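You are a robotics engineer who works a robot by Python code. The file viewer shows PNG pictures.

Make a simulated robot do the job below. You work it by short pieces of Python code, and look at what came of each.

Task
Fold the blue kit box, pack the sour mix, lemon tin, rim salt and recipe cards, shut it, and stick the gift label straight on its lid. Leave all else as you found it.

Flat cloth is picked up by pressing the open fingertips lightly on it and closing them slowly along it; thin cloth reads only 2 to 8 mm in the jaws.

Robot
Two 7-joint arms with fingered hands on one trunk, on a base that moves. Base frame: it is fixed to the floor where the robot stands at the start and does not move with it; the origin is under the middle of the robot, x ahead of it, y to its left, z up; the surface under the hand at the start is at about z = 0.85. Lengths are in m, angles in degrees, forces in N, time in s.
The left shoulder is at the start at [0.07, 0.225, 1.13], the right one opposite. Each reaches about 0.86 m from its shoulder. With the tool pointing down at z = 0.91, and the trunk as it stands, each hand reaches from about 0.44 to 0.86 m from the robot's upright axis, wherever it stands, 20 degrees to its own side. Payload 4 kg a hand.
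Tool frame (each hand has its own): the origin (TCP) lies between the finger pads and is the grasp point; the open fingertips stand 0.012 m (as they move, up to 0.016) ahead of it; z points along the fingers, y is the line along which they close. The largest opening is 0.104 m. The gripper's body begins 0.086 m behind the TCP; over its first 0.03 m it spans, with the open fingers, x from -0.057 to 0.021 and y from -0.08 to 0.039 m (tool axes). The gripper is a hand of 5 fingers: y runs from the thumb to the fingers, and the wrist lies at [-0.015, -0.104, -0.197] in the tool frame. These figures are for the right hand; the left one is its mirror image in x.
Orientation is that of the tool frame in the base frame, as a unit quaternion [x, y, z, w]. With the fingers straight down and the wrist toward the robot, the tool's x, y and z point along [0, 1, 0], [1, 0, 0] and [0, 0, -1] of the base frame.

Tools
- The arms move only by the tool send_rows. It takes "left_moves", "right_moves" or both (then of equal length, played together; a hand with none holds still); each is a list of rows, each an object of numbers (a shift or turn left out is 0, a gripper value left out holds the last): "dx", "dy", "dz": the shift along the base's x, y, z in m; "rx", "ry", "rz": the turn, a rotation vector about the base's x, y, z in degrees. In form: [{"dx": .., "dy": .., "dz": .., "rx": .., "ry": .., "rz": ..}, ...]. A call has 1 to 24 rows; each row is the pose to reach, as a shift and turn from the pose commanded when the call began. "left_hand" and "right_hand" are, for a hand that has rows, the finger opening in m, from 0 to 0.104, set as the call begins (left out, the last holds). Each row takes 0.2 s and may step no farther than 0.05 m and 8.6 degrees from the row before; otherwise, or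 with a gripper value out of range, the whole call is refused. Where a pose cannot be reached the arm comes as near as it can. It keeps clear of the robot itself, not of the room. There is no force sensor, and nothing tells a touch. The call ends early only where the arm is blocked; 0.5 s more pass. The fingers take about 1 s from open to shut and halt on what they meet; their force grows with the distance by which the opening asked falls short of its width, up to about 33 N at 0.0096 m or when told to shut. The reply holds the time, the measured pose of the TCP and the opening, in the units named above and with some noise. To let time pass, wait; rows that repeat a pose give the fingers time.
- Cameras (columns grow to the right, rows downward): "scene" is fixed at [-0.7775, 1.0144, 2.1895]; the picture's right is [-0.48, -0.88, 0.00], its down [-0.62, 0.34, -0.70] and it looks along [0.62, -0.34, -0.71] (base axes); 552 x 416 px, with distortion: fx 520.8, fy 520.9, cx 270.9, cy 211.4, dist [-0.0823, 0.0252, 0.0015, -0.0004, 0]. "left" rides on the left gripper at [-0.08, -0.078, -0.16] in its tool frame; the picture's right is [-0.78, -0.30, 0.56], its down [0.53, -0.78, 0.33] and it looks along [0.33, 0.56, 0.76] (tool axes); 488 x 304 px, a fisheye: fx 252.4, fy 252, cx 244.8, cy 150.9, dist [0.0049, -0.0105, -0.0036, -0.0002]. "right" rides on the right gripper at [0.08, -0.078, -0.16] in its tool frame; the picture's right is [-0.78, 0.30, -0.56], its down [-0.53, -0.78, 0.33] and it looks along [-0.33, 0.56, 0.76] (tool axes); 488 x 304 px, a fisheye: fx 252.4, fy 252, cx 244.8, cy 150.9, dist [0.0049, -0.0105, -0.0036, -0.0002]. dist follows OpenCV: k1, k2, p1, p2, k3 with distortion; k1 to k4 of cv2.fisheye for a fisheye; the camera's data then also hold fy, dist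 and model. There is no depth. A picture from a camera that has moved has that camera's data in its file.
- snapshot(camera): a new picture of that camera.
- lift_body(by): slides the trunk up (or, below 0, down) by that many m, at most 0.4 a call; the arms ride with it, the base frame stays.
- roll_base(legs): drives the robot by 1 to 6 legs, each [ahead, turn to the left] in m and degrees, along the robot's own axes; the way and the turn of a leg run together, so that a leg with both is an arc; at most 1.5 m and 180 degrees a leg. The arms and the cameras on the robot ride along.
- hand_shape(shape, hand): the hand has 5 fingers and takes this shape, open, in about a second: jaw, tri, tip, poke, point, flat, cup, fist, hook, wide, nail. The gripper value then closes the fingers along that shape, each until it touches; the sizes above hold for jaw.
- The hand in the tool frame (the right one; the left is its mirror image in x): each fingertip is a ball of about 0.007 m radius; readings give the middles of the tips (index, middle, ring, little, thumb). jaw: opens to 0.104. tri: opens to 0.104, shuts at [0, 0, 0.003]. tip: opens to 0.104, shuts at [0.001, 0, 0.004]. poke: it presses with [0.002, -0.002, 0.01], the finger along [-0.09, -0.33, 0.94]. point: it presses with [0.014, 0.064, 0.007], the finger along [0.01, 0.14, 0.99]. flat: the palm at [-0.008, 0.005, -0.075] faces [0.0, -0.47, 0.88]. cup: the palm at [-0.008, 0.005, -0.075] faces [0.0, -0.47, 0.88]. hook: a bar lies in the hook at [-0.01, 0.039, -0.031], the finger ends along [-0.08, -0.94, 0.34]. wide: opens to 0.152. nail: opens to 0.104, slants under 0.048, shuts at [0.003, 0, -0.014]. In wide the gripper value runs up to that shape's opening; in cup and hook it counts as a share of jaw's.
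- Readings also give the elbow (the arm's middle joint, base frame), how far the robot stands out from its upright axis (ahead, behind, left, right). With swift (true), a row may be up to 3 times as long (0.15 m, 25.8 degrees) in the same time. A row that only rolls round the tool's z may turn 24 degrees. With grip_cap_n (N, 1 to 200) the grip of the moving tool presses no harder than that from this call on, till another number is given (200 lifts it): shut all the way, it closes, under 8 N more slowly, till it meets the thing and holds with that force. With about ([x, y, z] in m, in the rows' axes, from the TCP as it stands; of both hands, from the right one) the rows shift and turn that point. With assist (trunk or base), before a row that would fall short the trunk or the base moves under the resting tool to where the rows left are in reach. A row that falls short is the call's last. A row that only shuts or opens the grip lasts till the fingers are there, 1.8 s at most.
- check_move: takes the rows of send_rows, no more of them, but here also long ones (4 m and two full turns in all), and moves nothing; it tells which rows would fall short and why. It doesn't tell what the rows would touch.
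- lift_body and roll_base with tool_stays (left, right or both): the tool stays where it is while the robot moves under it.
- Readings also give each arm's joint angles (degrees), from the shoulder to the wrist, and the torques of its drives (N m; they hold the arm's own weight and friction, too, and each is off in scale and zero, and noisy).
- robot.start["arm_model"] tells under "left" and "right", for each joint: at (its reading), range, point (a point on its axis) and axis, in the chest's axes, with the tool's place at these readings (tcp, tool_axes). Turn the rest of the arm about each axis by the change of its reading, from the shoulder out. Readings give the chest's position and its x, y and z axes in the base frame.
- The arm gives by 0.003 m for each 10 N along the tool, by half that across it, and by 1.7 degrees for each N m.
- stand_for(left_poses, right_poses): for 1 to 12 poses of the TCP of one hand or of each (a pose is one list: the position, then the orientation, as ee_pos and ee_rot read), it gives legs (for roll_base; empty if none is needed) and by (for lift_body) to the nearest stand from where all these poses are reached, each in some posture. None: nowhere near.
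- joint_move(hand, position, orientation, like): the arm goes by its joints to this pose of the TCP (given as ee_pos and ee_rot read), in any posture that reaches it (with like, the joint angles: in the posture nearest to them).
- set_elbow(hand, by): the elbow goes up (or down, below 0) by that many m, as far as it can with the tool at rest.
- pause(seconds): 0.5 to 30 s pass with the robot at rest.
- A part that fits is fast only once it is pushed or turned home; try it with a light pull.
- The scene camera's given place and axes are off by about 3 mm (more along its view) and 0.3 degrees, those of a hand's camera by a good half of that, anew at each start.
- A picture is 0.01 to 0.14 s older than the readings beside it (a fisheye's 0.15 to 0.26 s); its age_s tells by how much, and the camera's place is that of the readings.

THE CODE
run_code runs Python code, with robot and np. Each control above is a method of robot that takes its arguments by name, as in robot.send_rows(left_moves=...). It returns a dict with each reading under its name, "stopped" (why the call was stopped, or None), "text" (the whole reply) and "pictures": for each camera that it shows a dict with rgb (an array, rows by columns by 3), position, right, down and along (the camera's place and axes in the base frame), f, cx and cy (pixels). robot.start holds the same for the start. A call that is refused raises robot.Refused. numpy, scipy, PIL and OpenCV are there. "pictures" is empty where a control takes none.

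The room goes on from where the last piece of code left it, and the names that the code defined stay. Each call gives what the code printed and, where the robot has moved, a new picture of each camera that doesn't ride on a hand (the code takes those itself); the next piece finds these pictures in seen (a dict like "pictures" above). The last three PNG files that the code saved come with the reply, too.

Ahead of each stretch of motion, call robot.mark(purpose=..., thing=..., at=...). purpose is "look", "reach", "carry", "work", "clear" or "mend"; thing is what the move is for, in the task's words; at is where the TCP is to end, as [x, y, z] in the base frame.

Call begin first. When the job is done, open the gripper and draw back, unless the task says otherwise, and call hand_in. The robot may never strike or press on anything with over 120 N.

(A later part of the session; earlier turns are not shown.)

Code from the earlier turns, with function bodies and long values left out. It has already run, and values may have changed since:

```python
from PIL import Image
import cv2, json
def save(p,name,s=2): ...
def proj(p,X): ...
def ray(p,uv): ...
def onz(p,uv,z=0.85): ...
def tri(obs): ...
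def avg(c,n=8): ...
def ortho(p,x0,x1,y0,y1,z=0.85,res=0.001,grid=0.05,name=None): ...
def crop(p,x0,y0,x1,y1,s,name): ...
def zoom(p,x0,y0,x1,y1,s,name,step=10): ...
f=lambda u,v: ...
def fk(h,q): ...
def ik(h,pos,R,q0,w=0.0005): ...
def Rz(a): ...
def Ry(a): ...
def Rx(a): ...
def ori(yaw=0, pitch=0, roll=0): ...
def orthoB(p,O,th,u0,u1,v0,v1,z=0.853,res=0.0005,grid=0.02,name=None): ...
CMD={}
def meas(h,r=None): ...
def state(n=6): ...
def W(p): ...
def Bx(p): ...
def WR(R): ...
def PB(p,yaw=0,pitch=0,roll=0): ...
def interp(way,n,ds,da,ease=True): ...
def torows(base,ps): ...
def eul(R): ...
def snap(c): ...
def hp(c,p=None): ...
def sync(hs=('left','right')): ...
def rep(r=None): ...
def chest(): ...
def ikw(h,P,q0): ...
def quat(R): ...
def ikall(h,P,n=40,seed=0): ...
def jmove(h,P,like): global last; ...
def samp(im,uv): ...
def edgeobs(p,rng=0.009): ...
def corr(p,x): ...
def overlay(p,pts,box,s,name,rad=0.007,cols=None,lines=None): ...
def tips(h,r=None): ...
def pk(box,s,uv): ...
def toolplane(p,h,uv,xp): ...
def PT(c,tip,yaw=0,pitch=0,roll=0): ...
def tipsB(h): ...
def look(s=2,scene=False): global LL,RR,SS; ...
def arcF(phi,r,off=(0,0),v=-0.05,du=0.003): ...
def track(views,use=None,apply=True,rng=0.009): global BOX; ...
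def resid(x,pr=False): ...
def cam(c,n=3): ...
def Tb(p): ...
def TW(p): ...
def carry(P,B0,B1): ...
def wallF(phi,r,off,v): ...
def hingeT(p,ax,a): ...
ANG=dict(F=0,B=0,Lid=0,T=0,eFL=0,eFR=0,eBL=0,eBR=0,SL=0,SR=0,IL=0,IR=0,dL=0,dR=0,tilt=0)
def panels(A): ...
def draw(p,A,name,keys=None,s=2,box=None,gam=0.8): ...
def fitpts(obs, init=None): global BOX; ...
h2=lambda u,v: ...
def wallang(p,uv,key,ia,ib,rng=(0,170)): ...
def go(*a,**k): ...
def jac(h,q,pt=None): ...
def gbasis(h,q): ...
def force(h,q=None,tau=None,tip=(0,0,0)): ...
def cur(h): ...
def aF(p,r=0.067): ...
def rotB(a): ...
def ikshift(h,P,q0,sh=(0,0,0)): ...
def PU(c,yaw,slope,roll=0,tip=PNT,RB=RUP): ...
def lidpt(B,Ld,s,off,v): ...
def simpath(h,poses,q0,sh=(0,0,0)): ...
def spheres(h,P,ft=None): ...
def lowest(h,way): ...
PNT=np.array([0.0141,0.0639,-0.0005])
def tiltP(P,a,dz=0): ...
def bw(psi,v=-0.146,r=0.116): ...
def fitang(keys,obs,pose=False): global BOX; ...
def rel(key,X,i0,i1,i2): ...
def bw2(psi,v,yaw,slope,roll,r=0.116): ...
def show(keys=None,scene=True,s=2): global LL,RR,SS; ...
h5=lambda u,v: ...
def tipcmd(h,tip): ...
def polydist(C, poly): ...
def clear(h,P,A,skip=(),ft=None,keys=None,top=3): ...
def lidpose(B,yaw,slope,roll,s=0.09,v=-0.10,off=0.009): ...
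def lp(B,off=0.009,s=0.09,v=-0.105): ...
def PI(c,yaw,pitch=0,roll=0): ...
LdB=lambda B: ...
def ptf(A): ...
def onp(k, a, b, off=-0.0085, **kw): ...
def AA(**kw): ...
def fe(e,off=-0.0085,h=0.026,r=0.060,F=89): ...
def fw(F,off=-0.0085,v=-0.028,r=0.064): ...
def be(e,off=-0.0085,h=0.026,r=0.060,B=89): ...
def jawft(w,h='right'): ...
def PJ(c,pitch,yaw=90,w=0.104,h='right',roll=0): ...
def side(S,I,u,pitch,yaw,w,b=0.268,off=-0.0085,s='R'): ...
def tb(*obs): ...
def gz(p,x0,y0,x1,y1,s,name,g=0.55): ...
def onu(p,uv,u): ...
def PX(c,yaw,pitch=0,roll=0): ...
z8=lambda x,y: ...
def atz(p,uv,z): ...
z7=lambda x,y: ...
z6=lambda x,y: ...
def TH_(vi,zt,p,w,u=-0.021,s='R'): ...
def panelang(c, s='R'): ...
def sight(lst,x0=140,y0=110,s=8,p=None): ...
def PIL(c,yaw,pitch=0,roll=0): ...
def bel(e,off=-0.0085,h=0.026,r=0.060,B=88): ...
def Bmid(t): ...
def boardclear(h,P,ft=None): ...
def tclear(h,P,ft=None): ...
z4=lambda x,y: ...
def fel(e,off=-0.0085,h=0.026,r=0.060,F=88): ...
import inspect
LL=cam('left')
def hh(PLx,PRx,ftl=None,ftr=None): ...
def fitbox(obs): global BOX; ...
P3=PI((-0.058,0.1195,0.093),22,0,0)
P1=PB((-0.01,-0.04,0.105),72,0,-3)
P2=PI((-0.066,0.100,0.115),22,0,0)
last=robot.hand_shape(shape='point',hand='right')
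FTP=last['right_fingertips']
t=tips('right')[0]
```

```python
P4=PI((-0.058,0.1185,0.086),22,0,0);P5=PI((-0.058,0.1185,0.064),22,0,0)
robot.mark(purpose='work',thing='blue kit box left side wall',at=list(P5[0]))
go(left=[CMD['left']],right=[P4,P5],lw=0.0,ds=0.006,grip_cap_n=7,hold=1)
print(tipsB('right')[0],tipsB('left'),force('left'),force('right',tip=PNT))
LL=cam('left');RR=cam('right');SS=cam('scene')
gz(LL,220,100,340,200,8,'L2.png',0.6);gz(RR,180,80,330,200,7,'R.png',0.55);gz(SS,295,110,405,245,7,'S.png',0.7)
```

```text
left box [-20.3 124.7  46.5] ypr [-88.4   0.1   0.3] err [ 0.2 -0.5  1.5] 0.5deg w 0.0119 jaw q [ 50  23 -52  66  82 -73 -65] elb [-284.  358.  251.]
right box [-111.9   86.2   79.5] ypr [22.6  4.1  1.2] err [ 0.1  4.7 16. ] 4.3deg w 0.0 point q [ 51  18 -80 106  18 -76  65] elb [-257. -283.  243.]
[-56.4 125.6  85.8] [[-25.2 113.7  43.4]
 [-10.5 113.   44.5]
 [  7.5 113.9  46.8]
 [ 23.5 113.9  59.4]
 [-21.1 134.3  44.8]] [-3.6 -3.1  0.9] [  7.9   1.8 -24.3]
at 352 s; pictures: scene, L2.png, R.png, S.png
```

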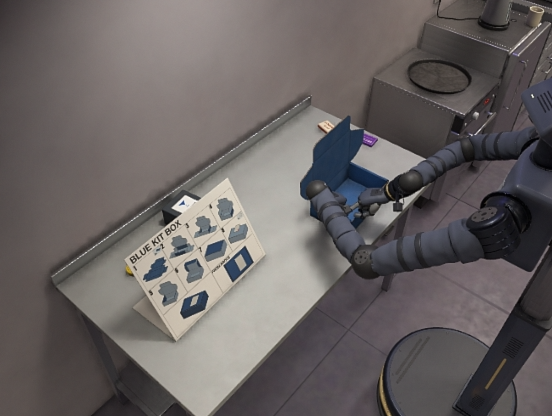

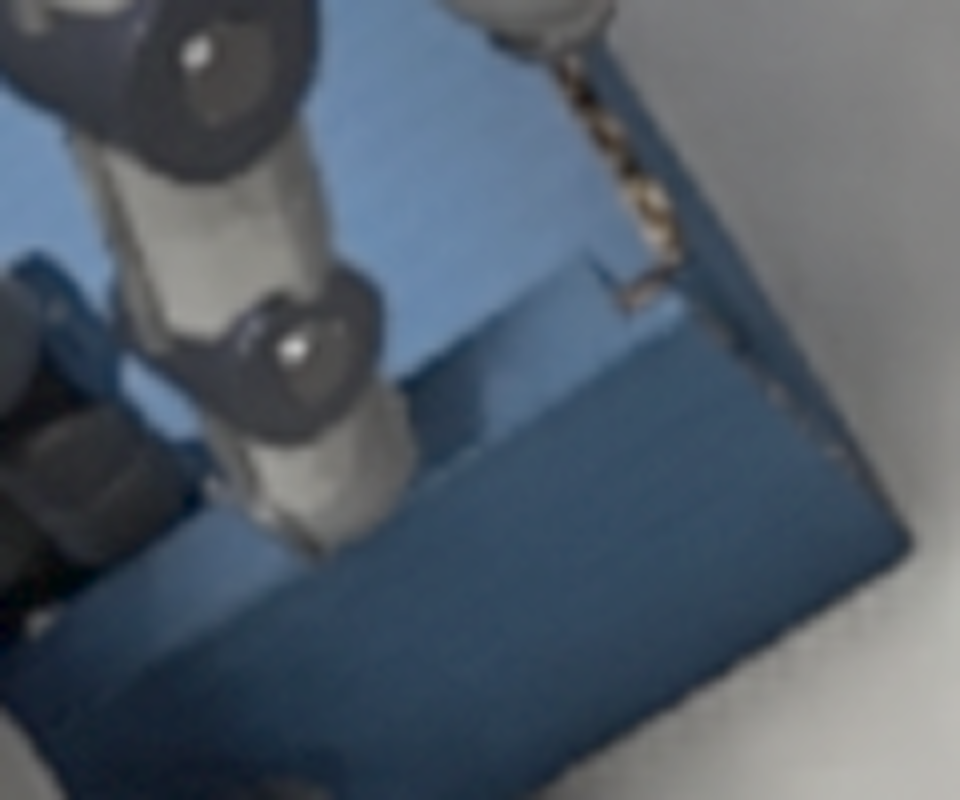

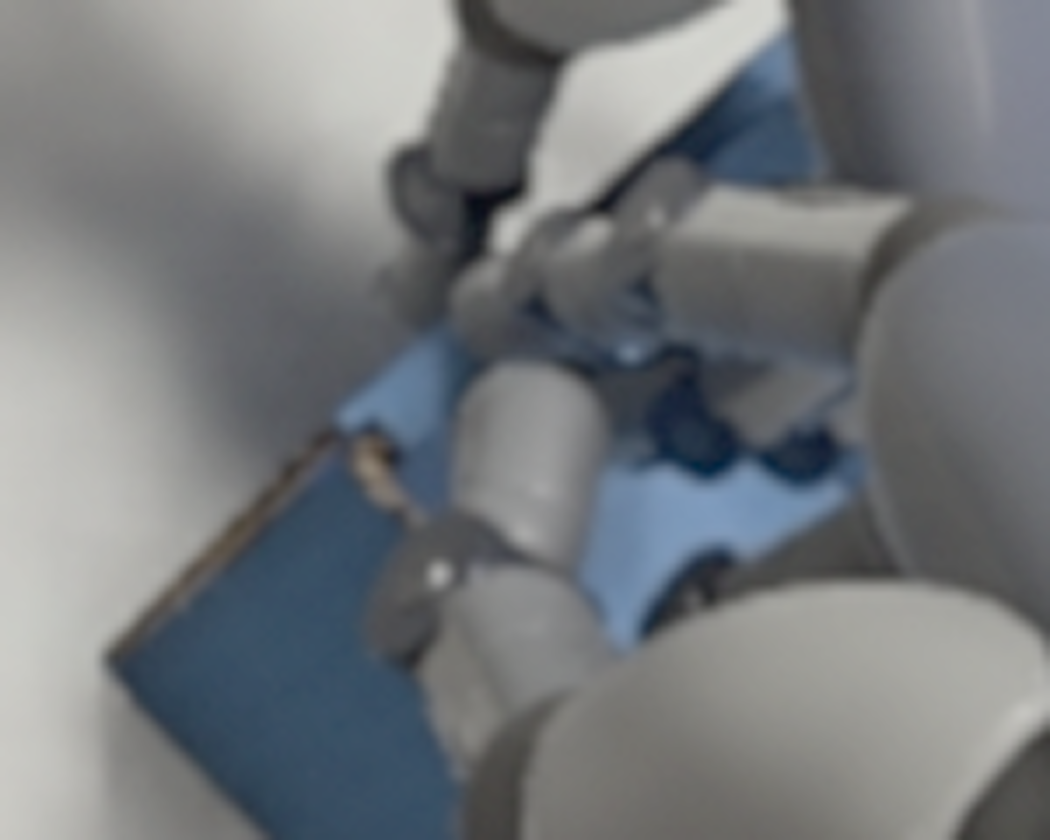

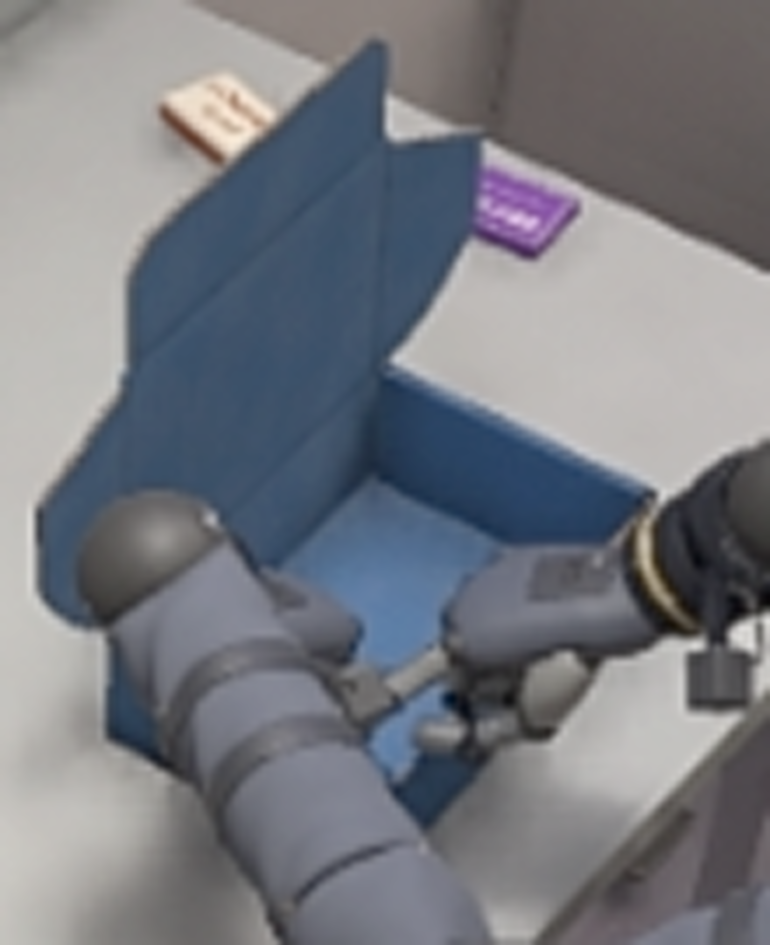

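```python
P6=PI((-0.058,0.111,0.058),22,0,0)
go(right=P6,ds=0.004,hold=1)
print(tipsB('right')[0],tipsB('left'),force('left'),force('right',tip=PNT))
LL=cam('left');RR=cam('right');SS=cam('scene')
gz(LL,220,100,340,200,8,'L2.png',0.6);gz(RR,180,80,330,200,7,'R.png',0.55)
```

```text
left box [-18.9 124.2  45.4] ypr [-88.3   0.2   0.3] err [ 1.6 -1.   0.4] 0.6deg w 0.0107 jaw q [ 50  23 -52  66  82 -73 -65] elb [-284.  358.  251.]
right box [-110.9   80.2   76.9] ypr [22.9  5.1  1.5] err [ 1.1  6.3 19.4] 5.4deg w 0.0 point q [ 50  19 -80 107  16 -75  65] elb [-261. -290.  240.]
[-55.1 121.4  86.9] [[-24.4 112.   41.4]
 [ -9.4 112.   43.1]
 [  8.9 113.4  45.7]
 [ 24.9 113.4  58.4]
 [-19.4 133.4  44.5]] [-4.6 -1.4  0.7] [  9.4   0.3 -30.8]
at 354 s; pictures: scene, L2.png, R.png
```

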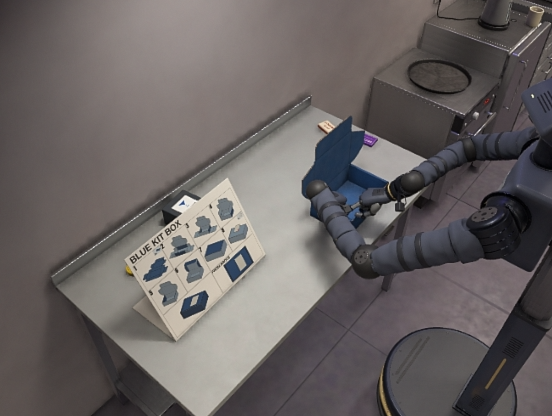

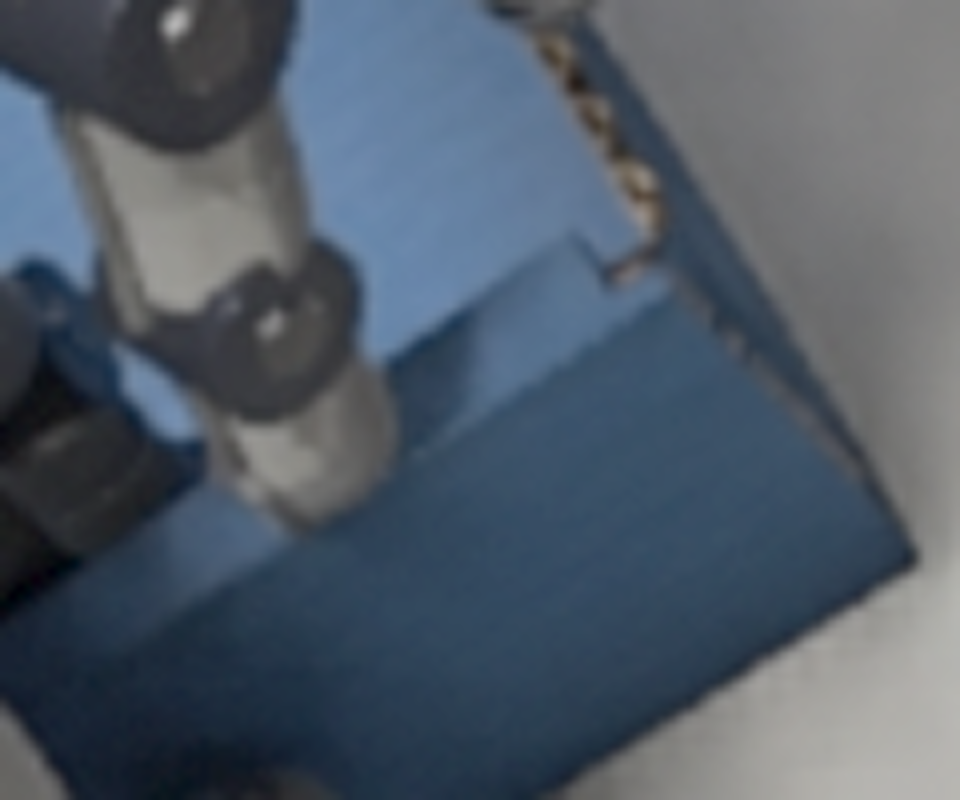

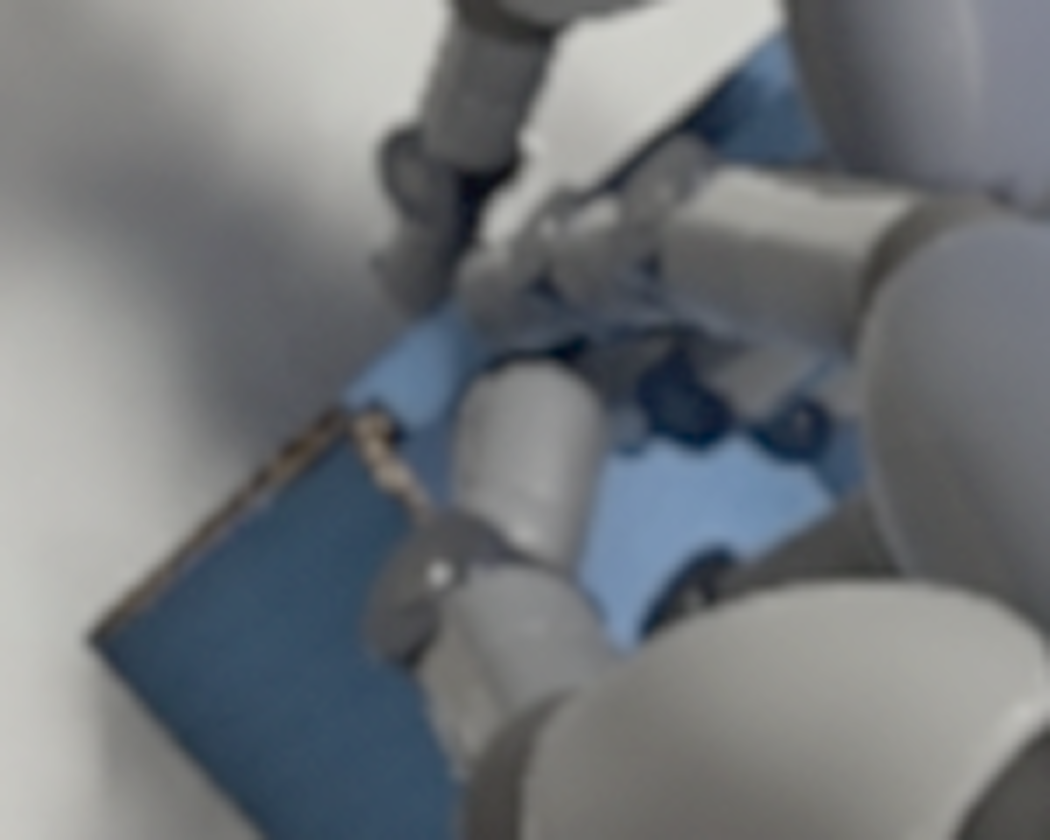

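```python
P7=PI((-0.058,0.115,0.10),22,0,0);P8=PB((-0.015,-0.07,0.115),62,0,0)
robot.mark(purpose='clear',thing='blue kit box left side wall',at=list(P8[0]))
go(right=[P7,P8],ds=0.035)
print(tipsB('left'),force('left'))
LL=cam('left');RR=cam('right');SS=cam('scene')
draw(RR,ANG,'R2.png');uv=proj(RR,W((0,0.117,0.003)))[0].astype(int);print(uv)
gz(RR,uv[0]-70,max(uv[1]-60,0),uv[0]+70,uv[1]+50,8,'R.png',0.55)
```

```text
left box [-17.6 123.4  46.4] ypr [-88.4   0.2   0. ] err [ 3.  -1.8  1.4] 0.4deg w 0.0118 jaw q [ 49  23 -52  67  82 -73 -65] elb [-283.  364.  251.]
right box [-13.7 -70.1 114. ] ypr [61.9 -0.3 -0.1] err [ 1.3 -0.1 -1. ] 0.3deg w 0.0 point q [ 64  40 -76  90  79 -52 -14] elb [-260. -394.  332.]
[[-23.1 111.2  42.5]
 [ -8.1 111.2  44.1]
 [  9.6 110.2  46.6]
 [ 26.3 112.6  59.2]
 [-18.7 131.5  44.7]] [-0.4 -1.2 -1.6]
[193  79]
at 356 s; pictures: scene, R2.png, R.png
```

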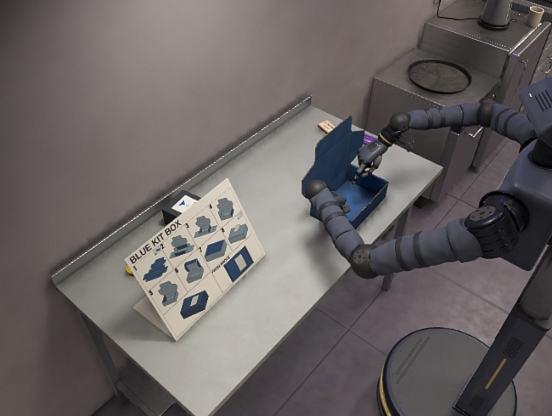

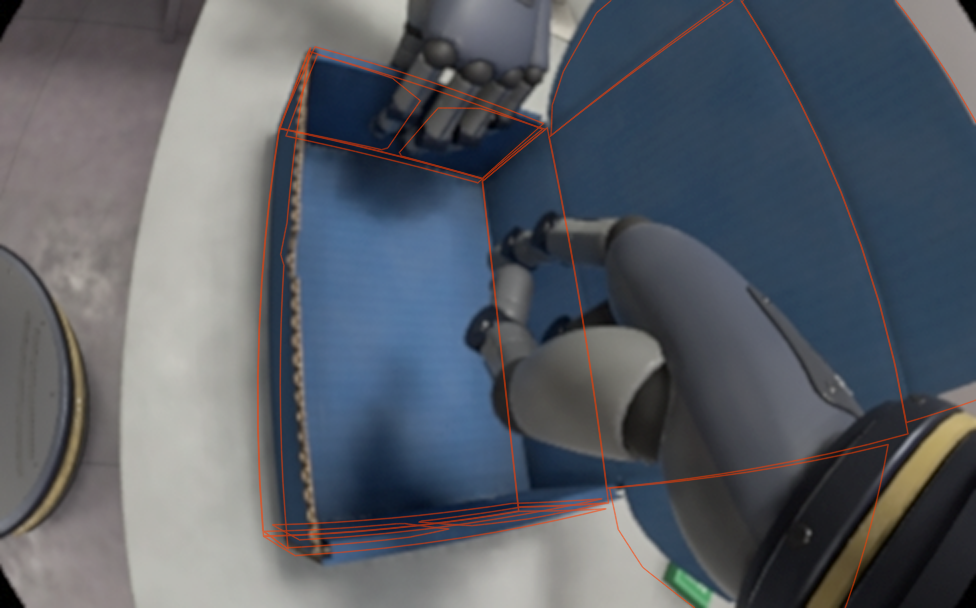

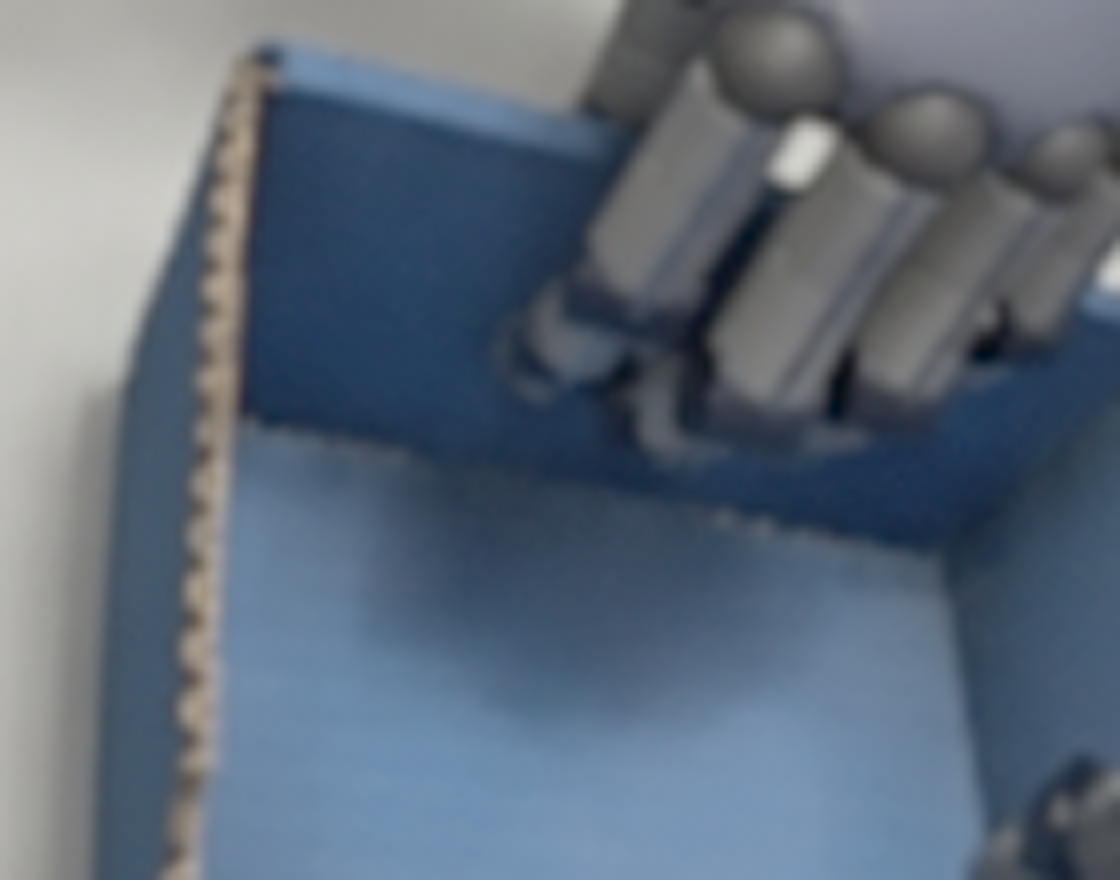

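```python
robot.mark(purpose='clear',thing='blue kit box left side wall',at=list(CMD['left'][0]))
go(left=PB((-0.0195,0.1235,0.047),-88.5,0,0),lw=0.024,grip_cap_n=200,hold=1)
print(tipsB('left'),force('left'))
LL=cam('left');RR=cam('right');SS=cam('scene')
gz(LL,180,100,340,240,6,'L2.png',0.6)
gz(RR,uv[0]-70,max(uv[1]-60,0),uv[0]+70,uv[1]+50,8,'R.png',0.55)
```

```text
left box [-19.8 122.9  48.4] ypr [-88.4   0.1   0.1] err [-0.3 -0.6  1.4] 0.2deg w 0.0222 jaw q [ 50  23 -52  67  82 -73 -64] elb [-285.  364.  253.]
right box [-13.7 -70.  114. ] ypr [61.9 -0.3 -0.1] err [ 1.3 -0.  -1. ] 0.3deg w 0.0 point q [ 64  40 -76  90  79 -52 -14] elb [-260. -394.  332.]
[[-25.9 103.7  44. ]
 [ -9.7 104.7  43.9]
 [  7.6 104.6  47.8]
 [ 22.3 102.4  60.7]
 [-20.6 142.5  44.8]] [-0.9 -1.1 -0.9]
at 358 s; pictures: scene, L2.png, R.png
```

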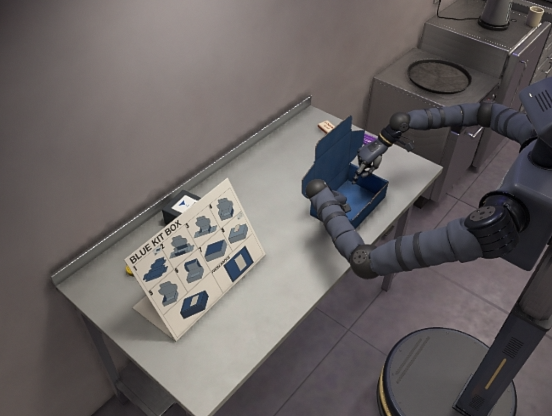

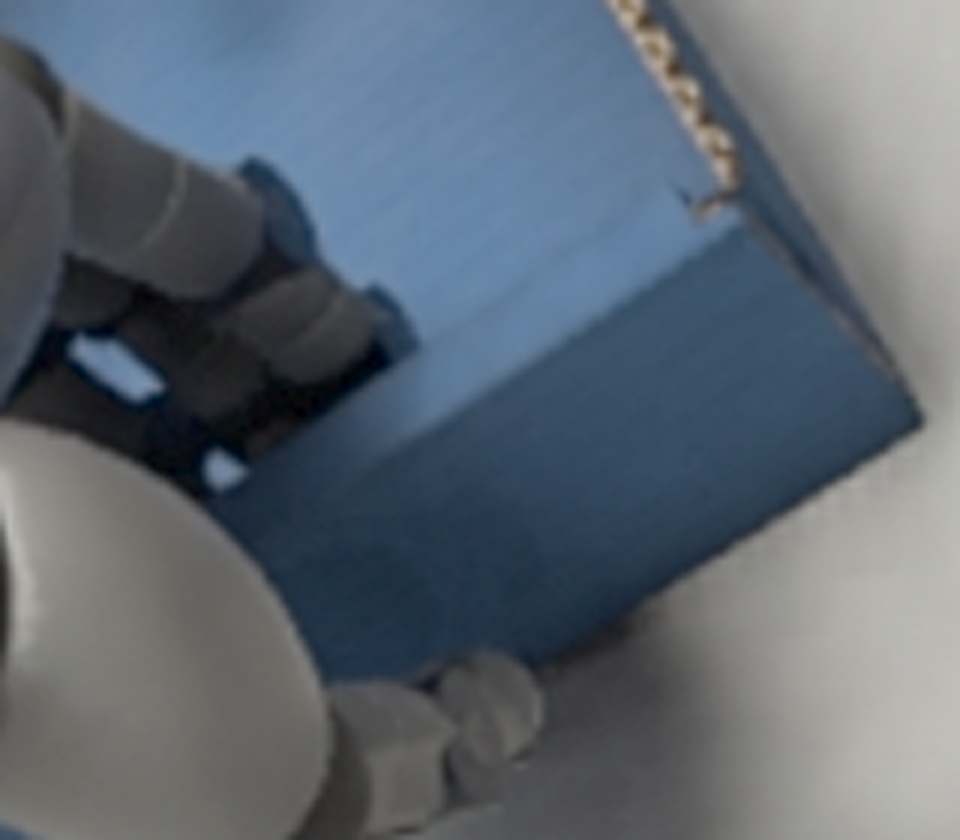

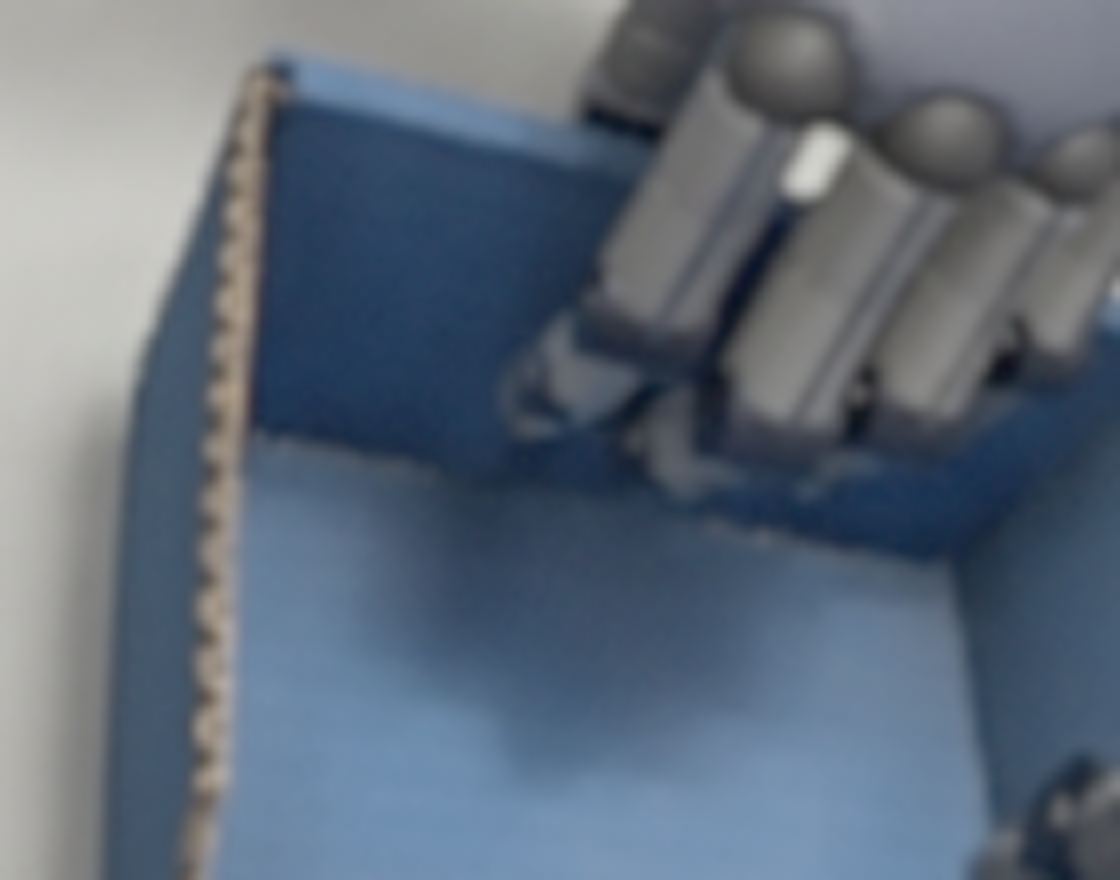

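```python
zoom(SS,0,130,290,416,4,'S.png',20)
zoom(SS,100,170,230,300,8,'S2.png',10)
for nm,uv in [('backL',(55,283)),('frontL',(200,415))]:
    print(nm,Tb(onz(SS,uv,0.85)[0]).round(3))
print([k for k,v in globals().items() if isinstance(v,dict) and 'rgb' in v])
```

```text
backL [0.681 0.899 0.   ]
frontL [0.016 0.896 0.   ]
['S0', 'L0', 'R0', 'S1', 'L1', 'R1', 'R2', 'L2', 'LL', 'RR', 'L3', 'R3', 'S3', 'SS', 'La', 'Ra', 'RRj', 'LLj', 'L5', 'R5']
at 358 s; pictures: S.png, S2.png
```

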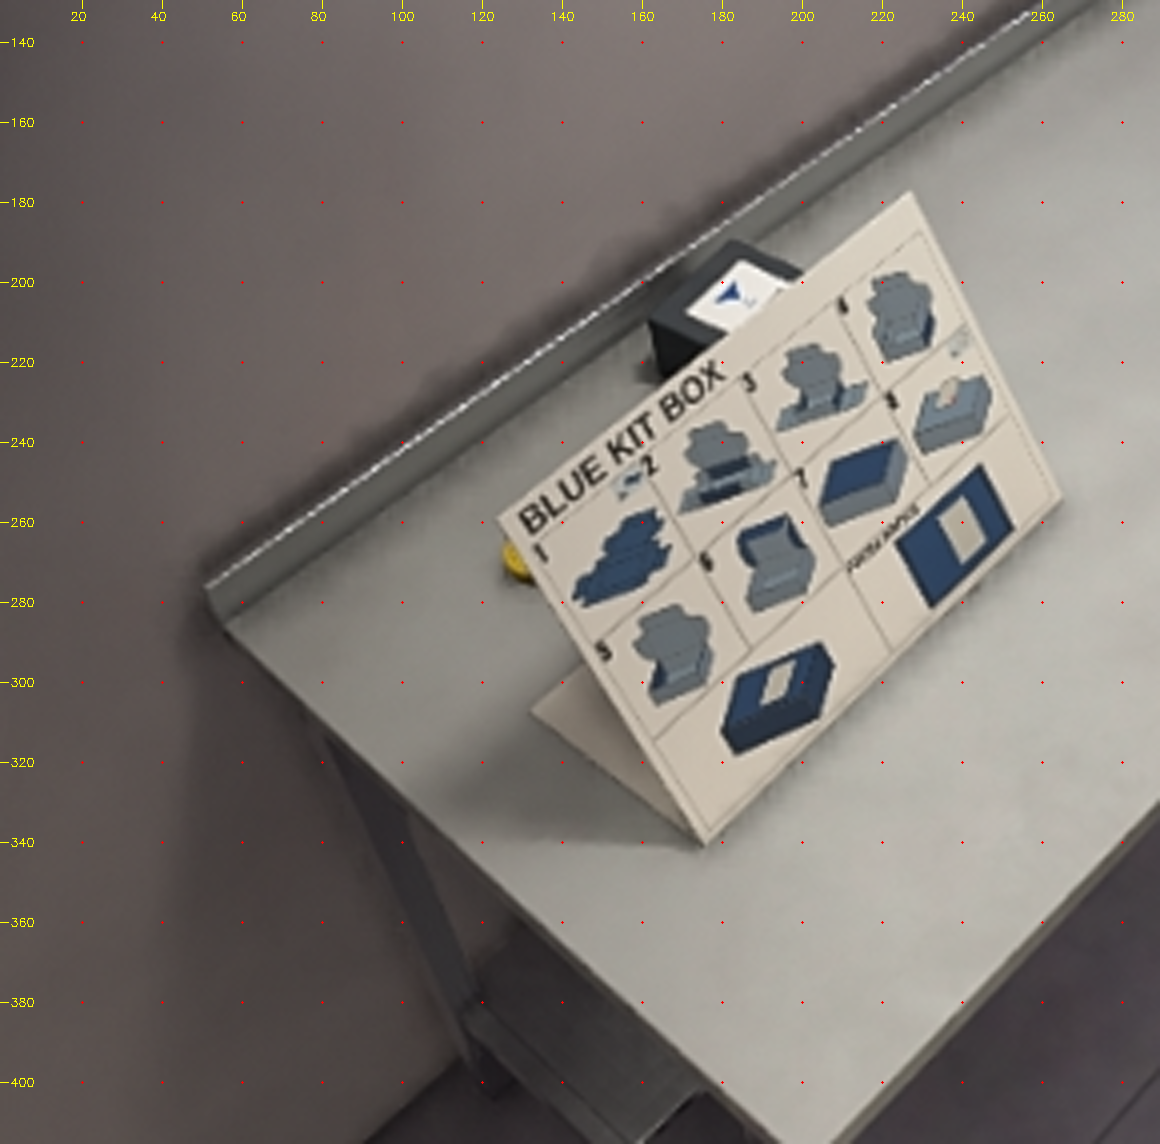

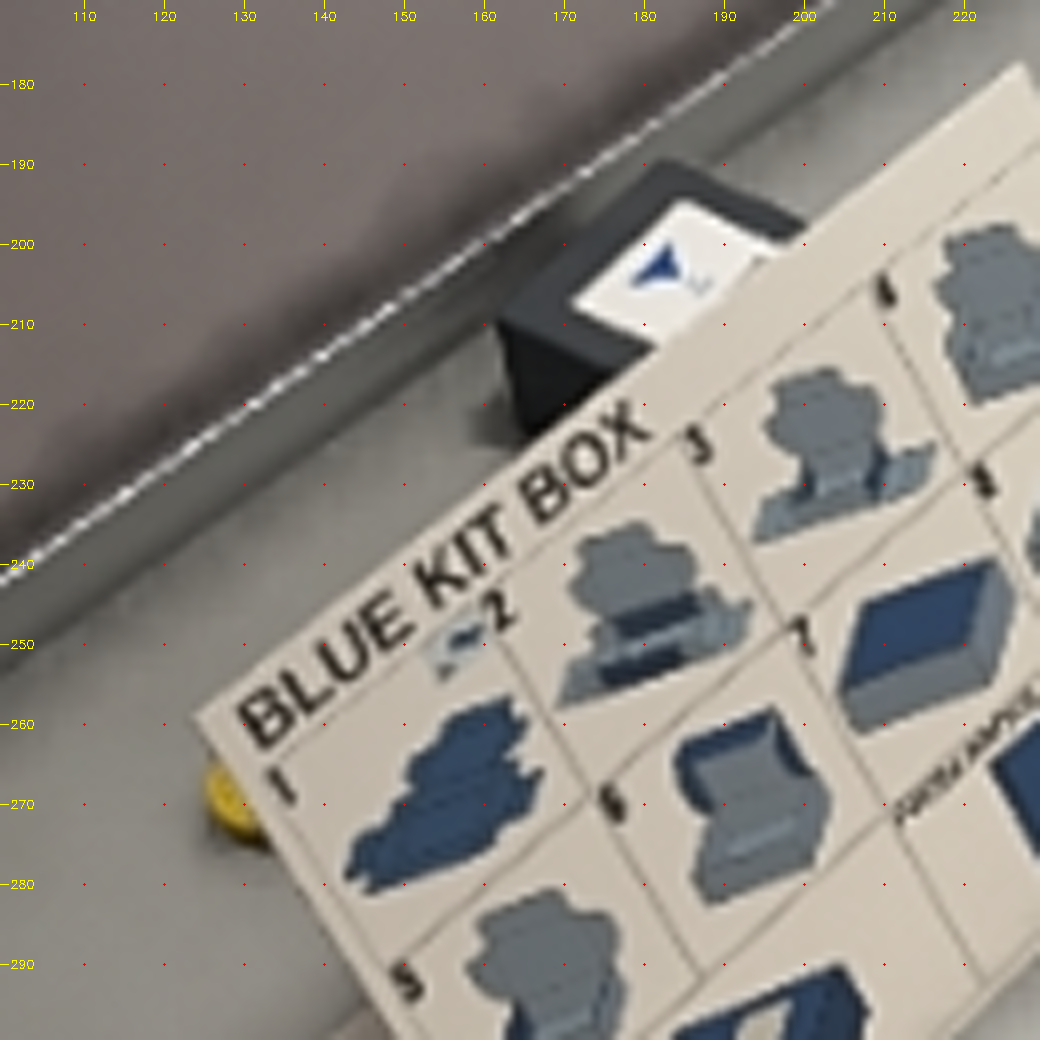

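```python
ims=[]
for k in ['L0','R0','L1','R1','L2','R2','L3','R3','La','Ra','LLj','RRj','L5','R5']:
    p=globals()[k];im=np.ascontiguousarray(np.clip(255*(p['rgb']/255.)**0.7,0,255).astype(np.uint8))
    cv2.putText(im,k,(5,20),0,0.7,(255,255,0),2);ims.append(im)
    print(k,Tb(p['position']).round(2),(np.array(p['along'])@Rz(20.9)).round(2))
ims+= [np.zeros_like(ims[0])]*1
Image.fromarray(np.vstack([np.hstack(ims[i:i+3]) for i in range(0,15,3)])).save('all.png')
gz(SS,0,200,552,416,2,'S.png',0.5)
```

```text
L0 [0.29 0.25 0.33] [ 0.64  0.11 -0.76]
R0 [ 0.41 -0.11  0.36] [ 0.4  -0.51 -0.76]
L1 [0.03 0.19 0.46] [ 0.62  0.19 -0.76]
R1 [0.24 0.13 0.51] [ 0.56 -0.33 -0.76]
L2 [0.11 0.07 0.21] [ 0.64 -0.09 -0.76]
R2 [-0.07  0.02  0.16] [ 0.79 -0.32 -0.52]
L3 [0.13 0.07 0.17] [ 0.65 -0.09 -0.76]
R3 [-0.03  0.03  0.16] [ 0.68 -0.32 -0.66]
La [0.01 0.1  0.17] [ 0.46 -0.45 -0.77]
Ra [-0.13 -0.07  0.17] [ 0.83 -0.07 -0.56]
LLj [-0.05  0.22  0.16] [ 0.42 -0.55 -0.72]
RRj [-0.11 -0.08  0.2 ] [ 0.44  0.57 -0.7 ]
L5 [-0.17  0.2   0.21] [ 0.46 -0.54 -0.7 ]
R5 [-0.1  -0.11  0.19] [ 0.46  0.74 -0.5 ]
at 358 s; pictures: all.png, S.png
```

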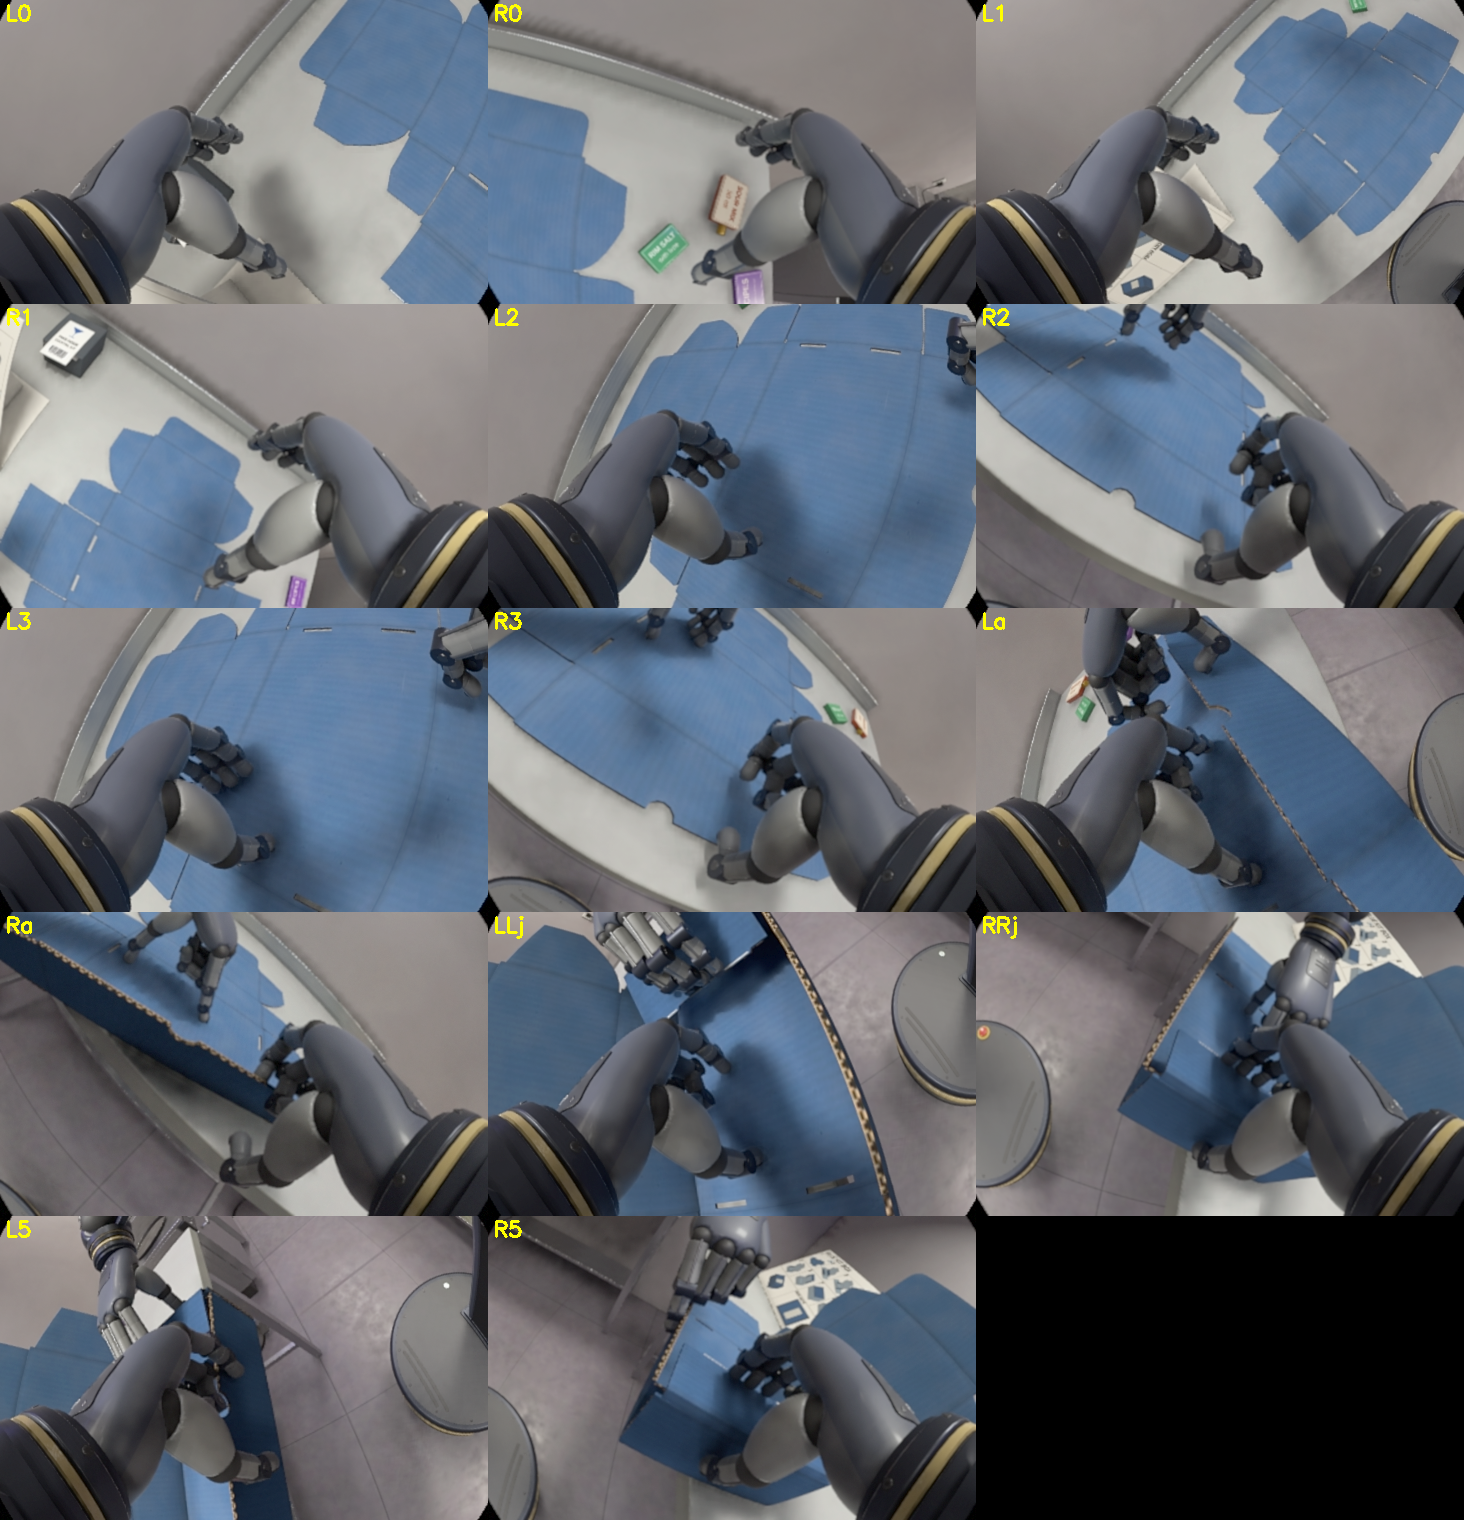

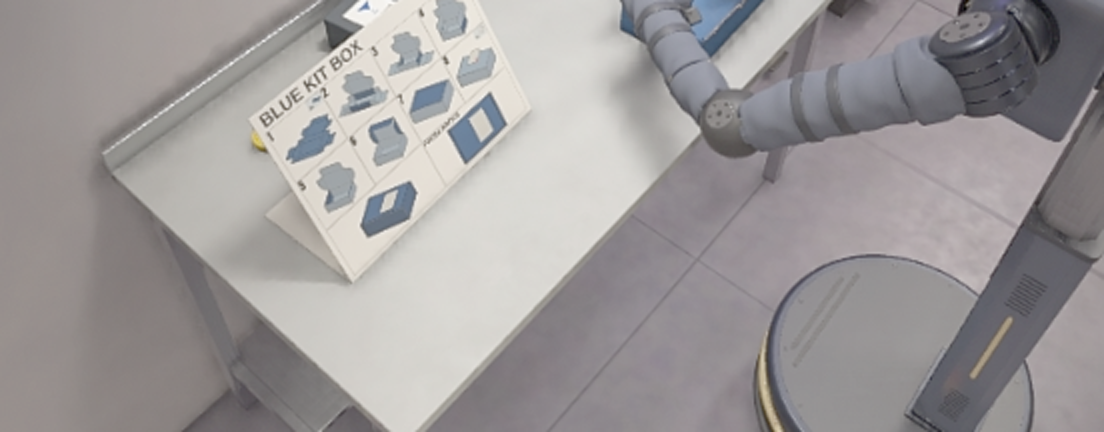

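```python
print('BL foot',Tb(onz(SS,(123,403),0.0)[0]).round(3),'FR foot',Tb(onz(SS,(385,290),0.0)[0]).round(3))
for z in (0.15,0.2,0.25,0.3): print(z,'shelf',Tb(onz(SS,(117,382),z)[0]).round(3),Tb(onz(SS,(173,402),z)[0]).round(3),Tb(onz(SS,(158,415),z)[0]).round(3))
# robot base disc and column
bx=np.array([*last['robot x, y, heading'][:2],0]);Rb=Rz(last['robot x, y, heading'][2])
def RB(p): return bx+Rb@np.array(p)
im=np.ascontiguousarray(cv2.resize(np.clip(255*(SS['rgb']/255.)**0.6,0,255).astype(np.uint8),None,fx=2,fy=2))
def pl(X,c=(255,60,0)):
    cv2.polylines(im,[np.round((proj(SS,np.array(X))+.5)*2).astype(np.int32)],False,c,1)
for z in (0,0.2): pl([RB((0.25*np.cos(a),0.25*np.sin(a),z)) for a in np.linspace(0,6.3,50)])
pl([RB((0,0,z)) for z in np.linspace(0.2,1.5,20)],(0,255,0))
for x in (-0.08,-0.18): pl([RB((x,0.05,z)) for z in np.linspace(0.2,1.1,20)],(255,255,0))
pl([RB((x,y,0.85)) for x,y in ((-0.08,-0.05),(-0.08,0.05),(-0.18,0.05))],(255,255,0))
for u,v in ((0.05,0.85),(0.63,0.85),(0.05,-0.40)): pl([TW(np.array([u,v,z])) for z in np.linspace(-0.85,0,10)],(0,255,255))
Image.fromarray(im).save('S.png')
print(robot.start['arm_model']['left'])
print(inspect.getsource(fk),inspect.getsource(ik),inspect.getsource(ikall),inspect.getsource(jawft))
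```

```text
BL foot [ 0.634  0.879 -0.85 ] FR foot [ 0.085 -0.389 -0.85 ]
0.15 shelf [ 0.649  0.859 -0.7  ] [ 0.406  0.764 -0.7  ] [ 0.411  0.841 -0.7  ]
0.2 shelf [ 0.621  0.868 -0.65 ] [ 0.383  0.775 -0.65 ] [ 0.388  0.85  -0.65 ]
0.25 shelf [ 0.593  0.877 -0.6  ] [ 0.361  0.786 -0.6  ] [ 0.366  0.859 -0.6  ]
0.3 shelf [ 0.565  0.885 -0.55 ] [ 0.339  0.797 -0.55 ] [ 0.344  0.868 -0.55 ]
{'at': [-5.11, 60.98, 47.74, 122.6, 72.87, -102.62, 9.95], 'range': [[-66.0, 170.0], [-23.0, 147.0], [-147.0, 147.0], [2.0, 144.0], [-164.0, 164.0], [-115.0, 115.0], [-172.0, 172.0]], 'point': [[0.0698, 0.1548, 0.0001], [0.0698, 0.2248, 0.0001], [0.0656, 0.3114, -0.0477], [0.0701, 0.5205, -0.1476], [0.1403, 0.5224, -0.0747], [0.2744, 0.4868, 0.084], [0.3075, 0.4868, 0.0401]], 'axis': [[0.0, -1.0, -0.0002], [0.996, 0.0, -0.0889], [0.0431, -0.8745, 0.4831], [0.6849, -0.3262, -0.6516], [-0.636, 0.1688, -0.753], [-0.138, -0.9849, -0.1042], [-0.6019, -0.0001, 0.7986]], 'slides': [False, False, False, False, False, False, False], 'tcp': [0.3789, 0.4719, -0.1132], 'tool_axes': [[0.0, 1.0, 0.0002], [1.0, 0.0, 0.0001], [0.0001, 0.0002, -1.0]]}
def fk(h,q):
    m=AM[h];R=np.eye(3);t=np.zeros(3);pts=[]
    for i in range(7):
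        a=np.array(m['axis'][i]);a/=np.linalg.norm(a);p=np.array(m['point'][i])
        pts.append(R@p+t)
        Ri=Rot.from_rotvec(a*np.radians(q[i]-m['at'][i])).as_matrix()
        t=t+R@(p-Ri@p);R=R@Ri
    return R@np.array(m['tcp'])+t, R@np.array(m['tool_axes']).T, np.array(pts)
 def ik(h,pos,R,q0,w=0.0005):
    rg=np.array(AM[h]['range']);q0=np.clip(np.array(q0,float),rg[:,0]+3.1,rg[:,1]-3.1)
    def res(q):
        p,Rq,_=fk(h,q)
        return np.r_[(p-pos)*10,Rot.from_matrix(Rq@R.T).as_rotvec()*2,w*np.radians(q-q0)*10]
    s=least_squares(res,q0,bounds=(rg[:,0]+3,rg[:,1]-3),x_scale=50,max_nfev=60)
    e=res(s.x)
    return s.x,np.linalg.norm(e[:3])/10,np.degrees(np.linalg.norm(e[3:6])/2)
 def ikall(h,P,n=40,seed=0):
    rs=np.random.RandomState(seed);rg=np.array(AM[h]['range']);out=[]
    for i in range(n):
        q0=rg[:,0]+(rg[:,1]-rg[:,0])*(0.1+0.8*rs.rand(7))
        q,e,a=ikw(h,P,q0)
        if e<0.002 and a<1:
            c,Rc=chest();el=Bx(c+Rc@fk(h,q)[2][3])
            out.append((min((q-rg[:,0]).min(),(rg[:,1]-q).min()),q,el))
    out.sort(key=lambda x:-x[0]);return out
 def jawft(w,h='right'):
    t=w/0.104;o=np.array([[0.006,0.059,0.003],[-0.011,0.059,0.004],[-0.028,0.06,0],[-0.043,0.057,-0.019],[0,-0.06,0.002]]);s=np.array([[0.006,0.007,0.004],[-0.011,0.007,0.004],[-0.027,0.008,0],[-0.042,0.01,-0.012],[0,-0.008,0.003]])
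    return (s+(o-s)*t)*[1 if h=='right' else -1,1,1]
at 358 s; pictures: S.png
```

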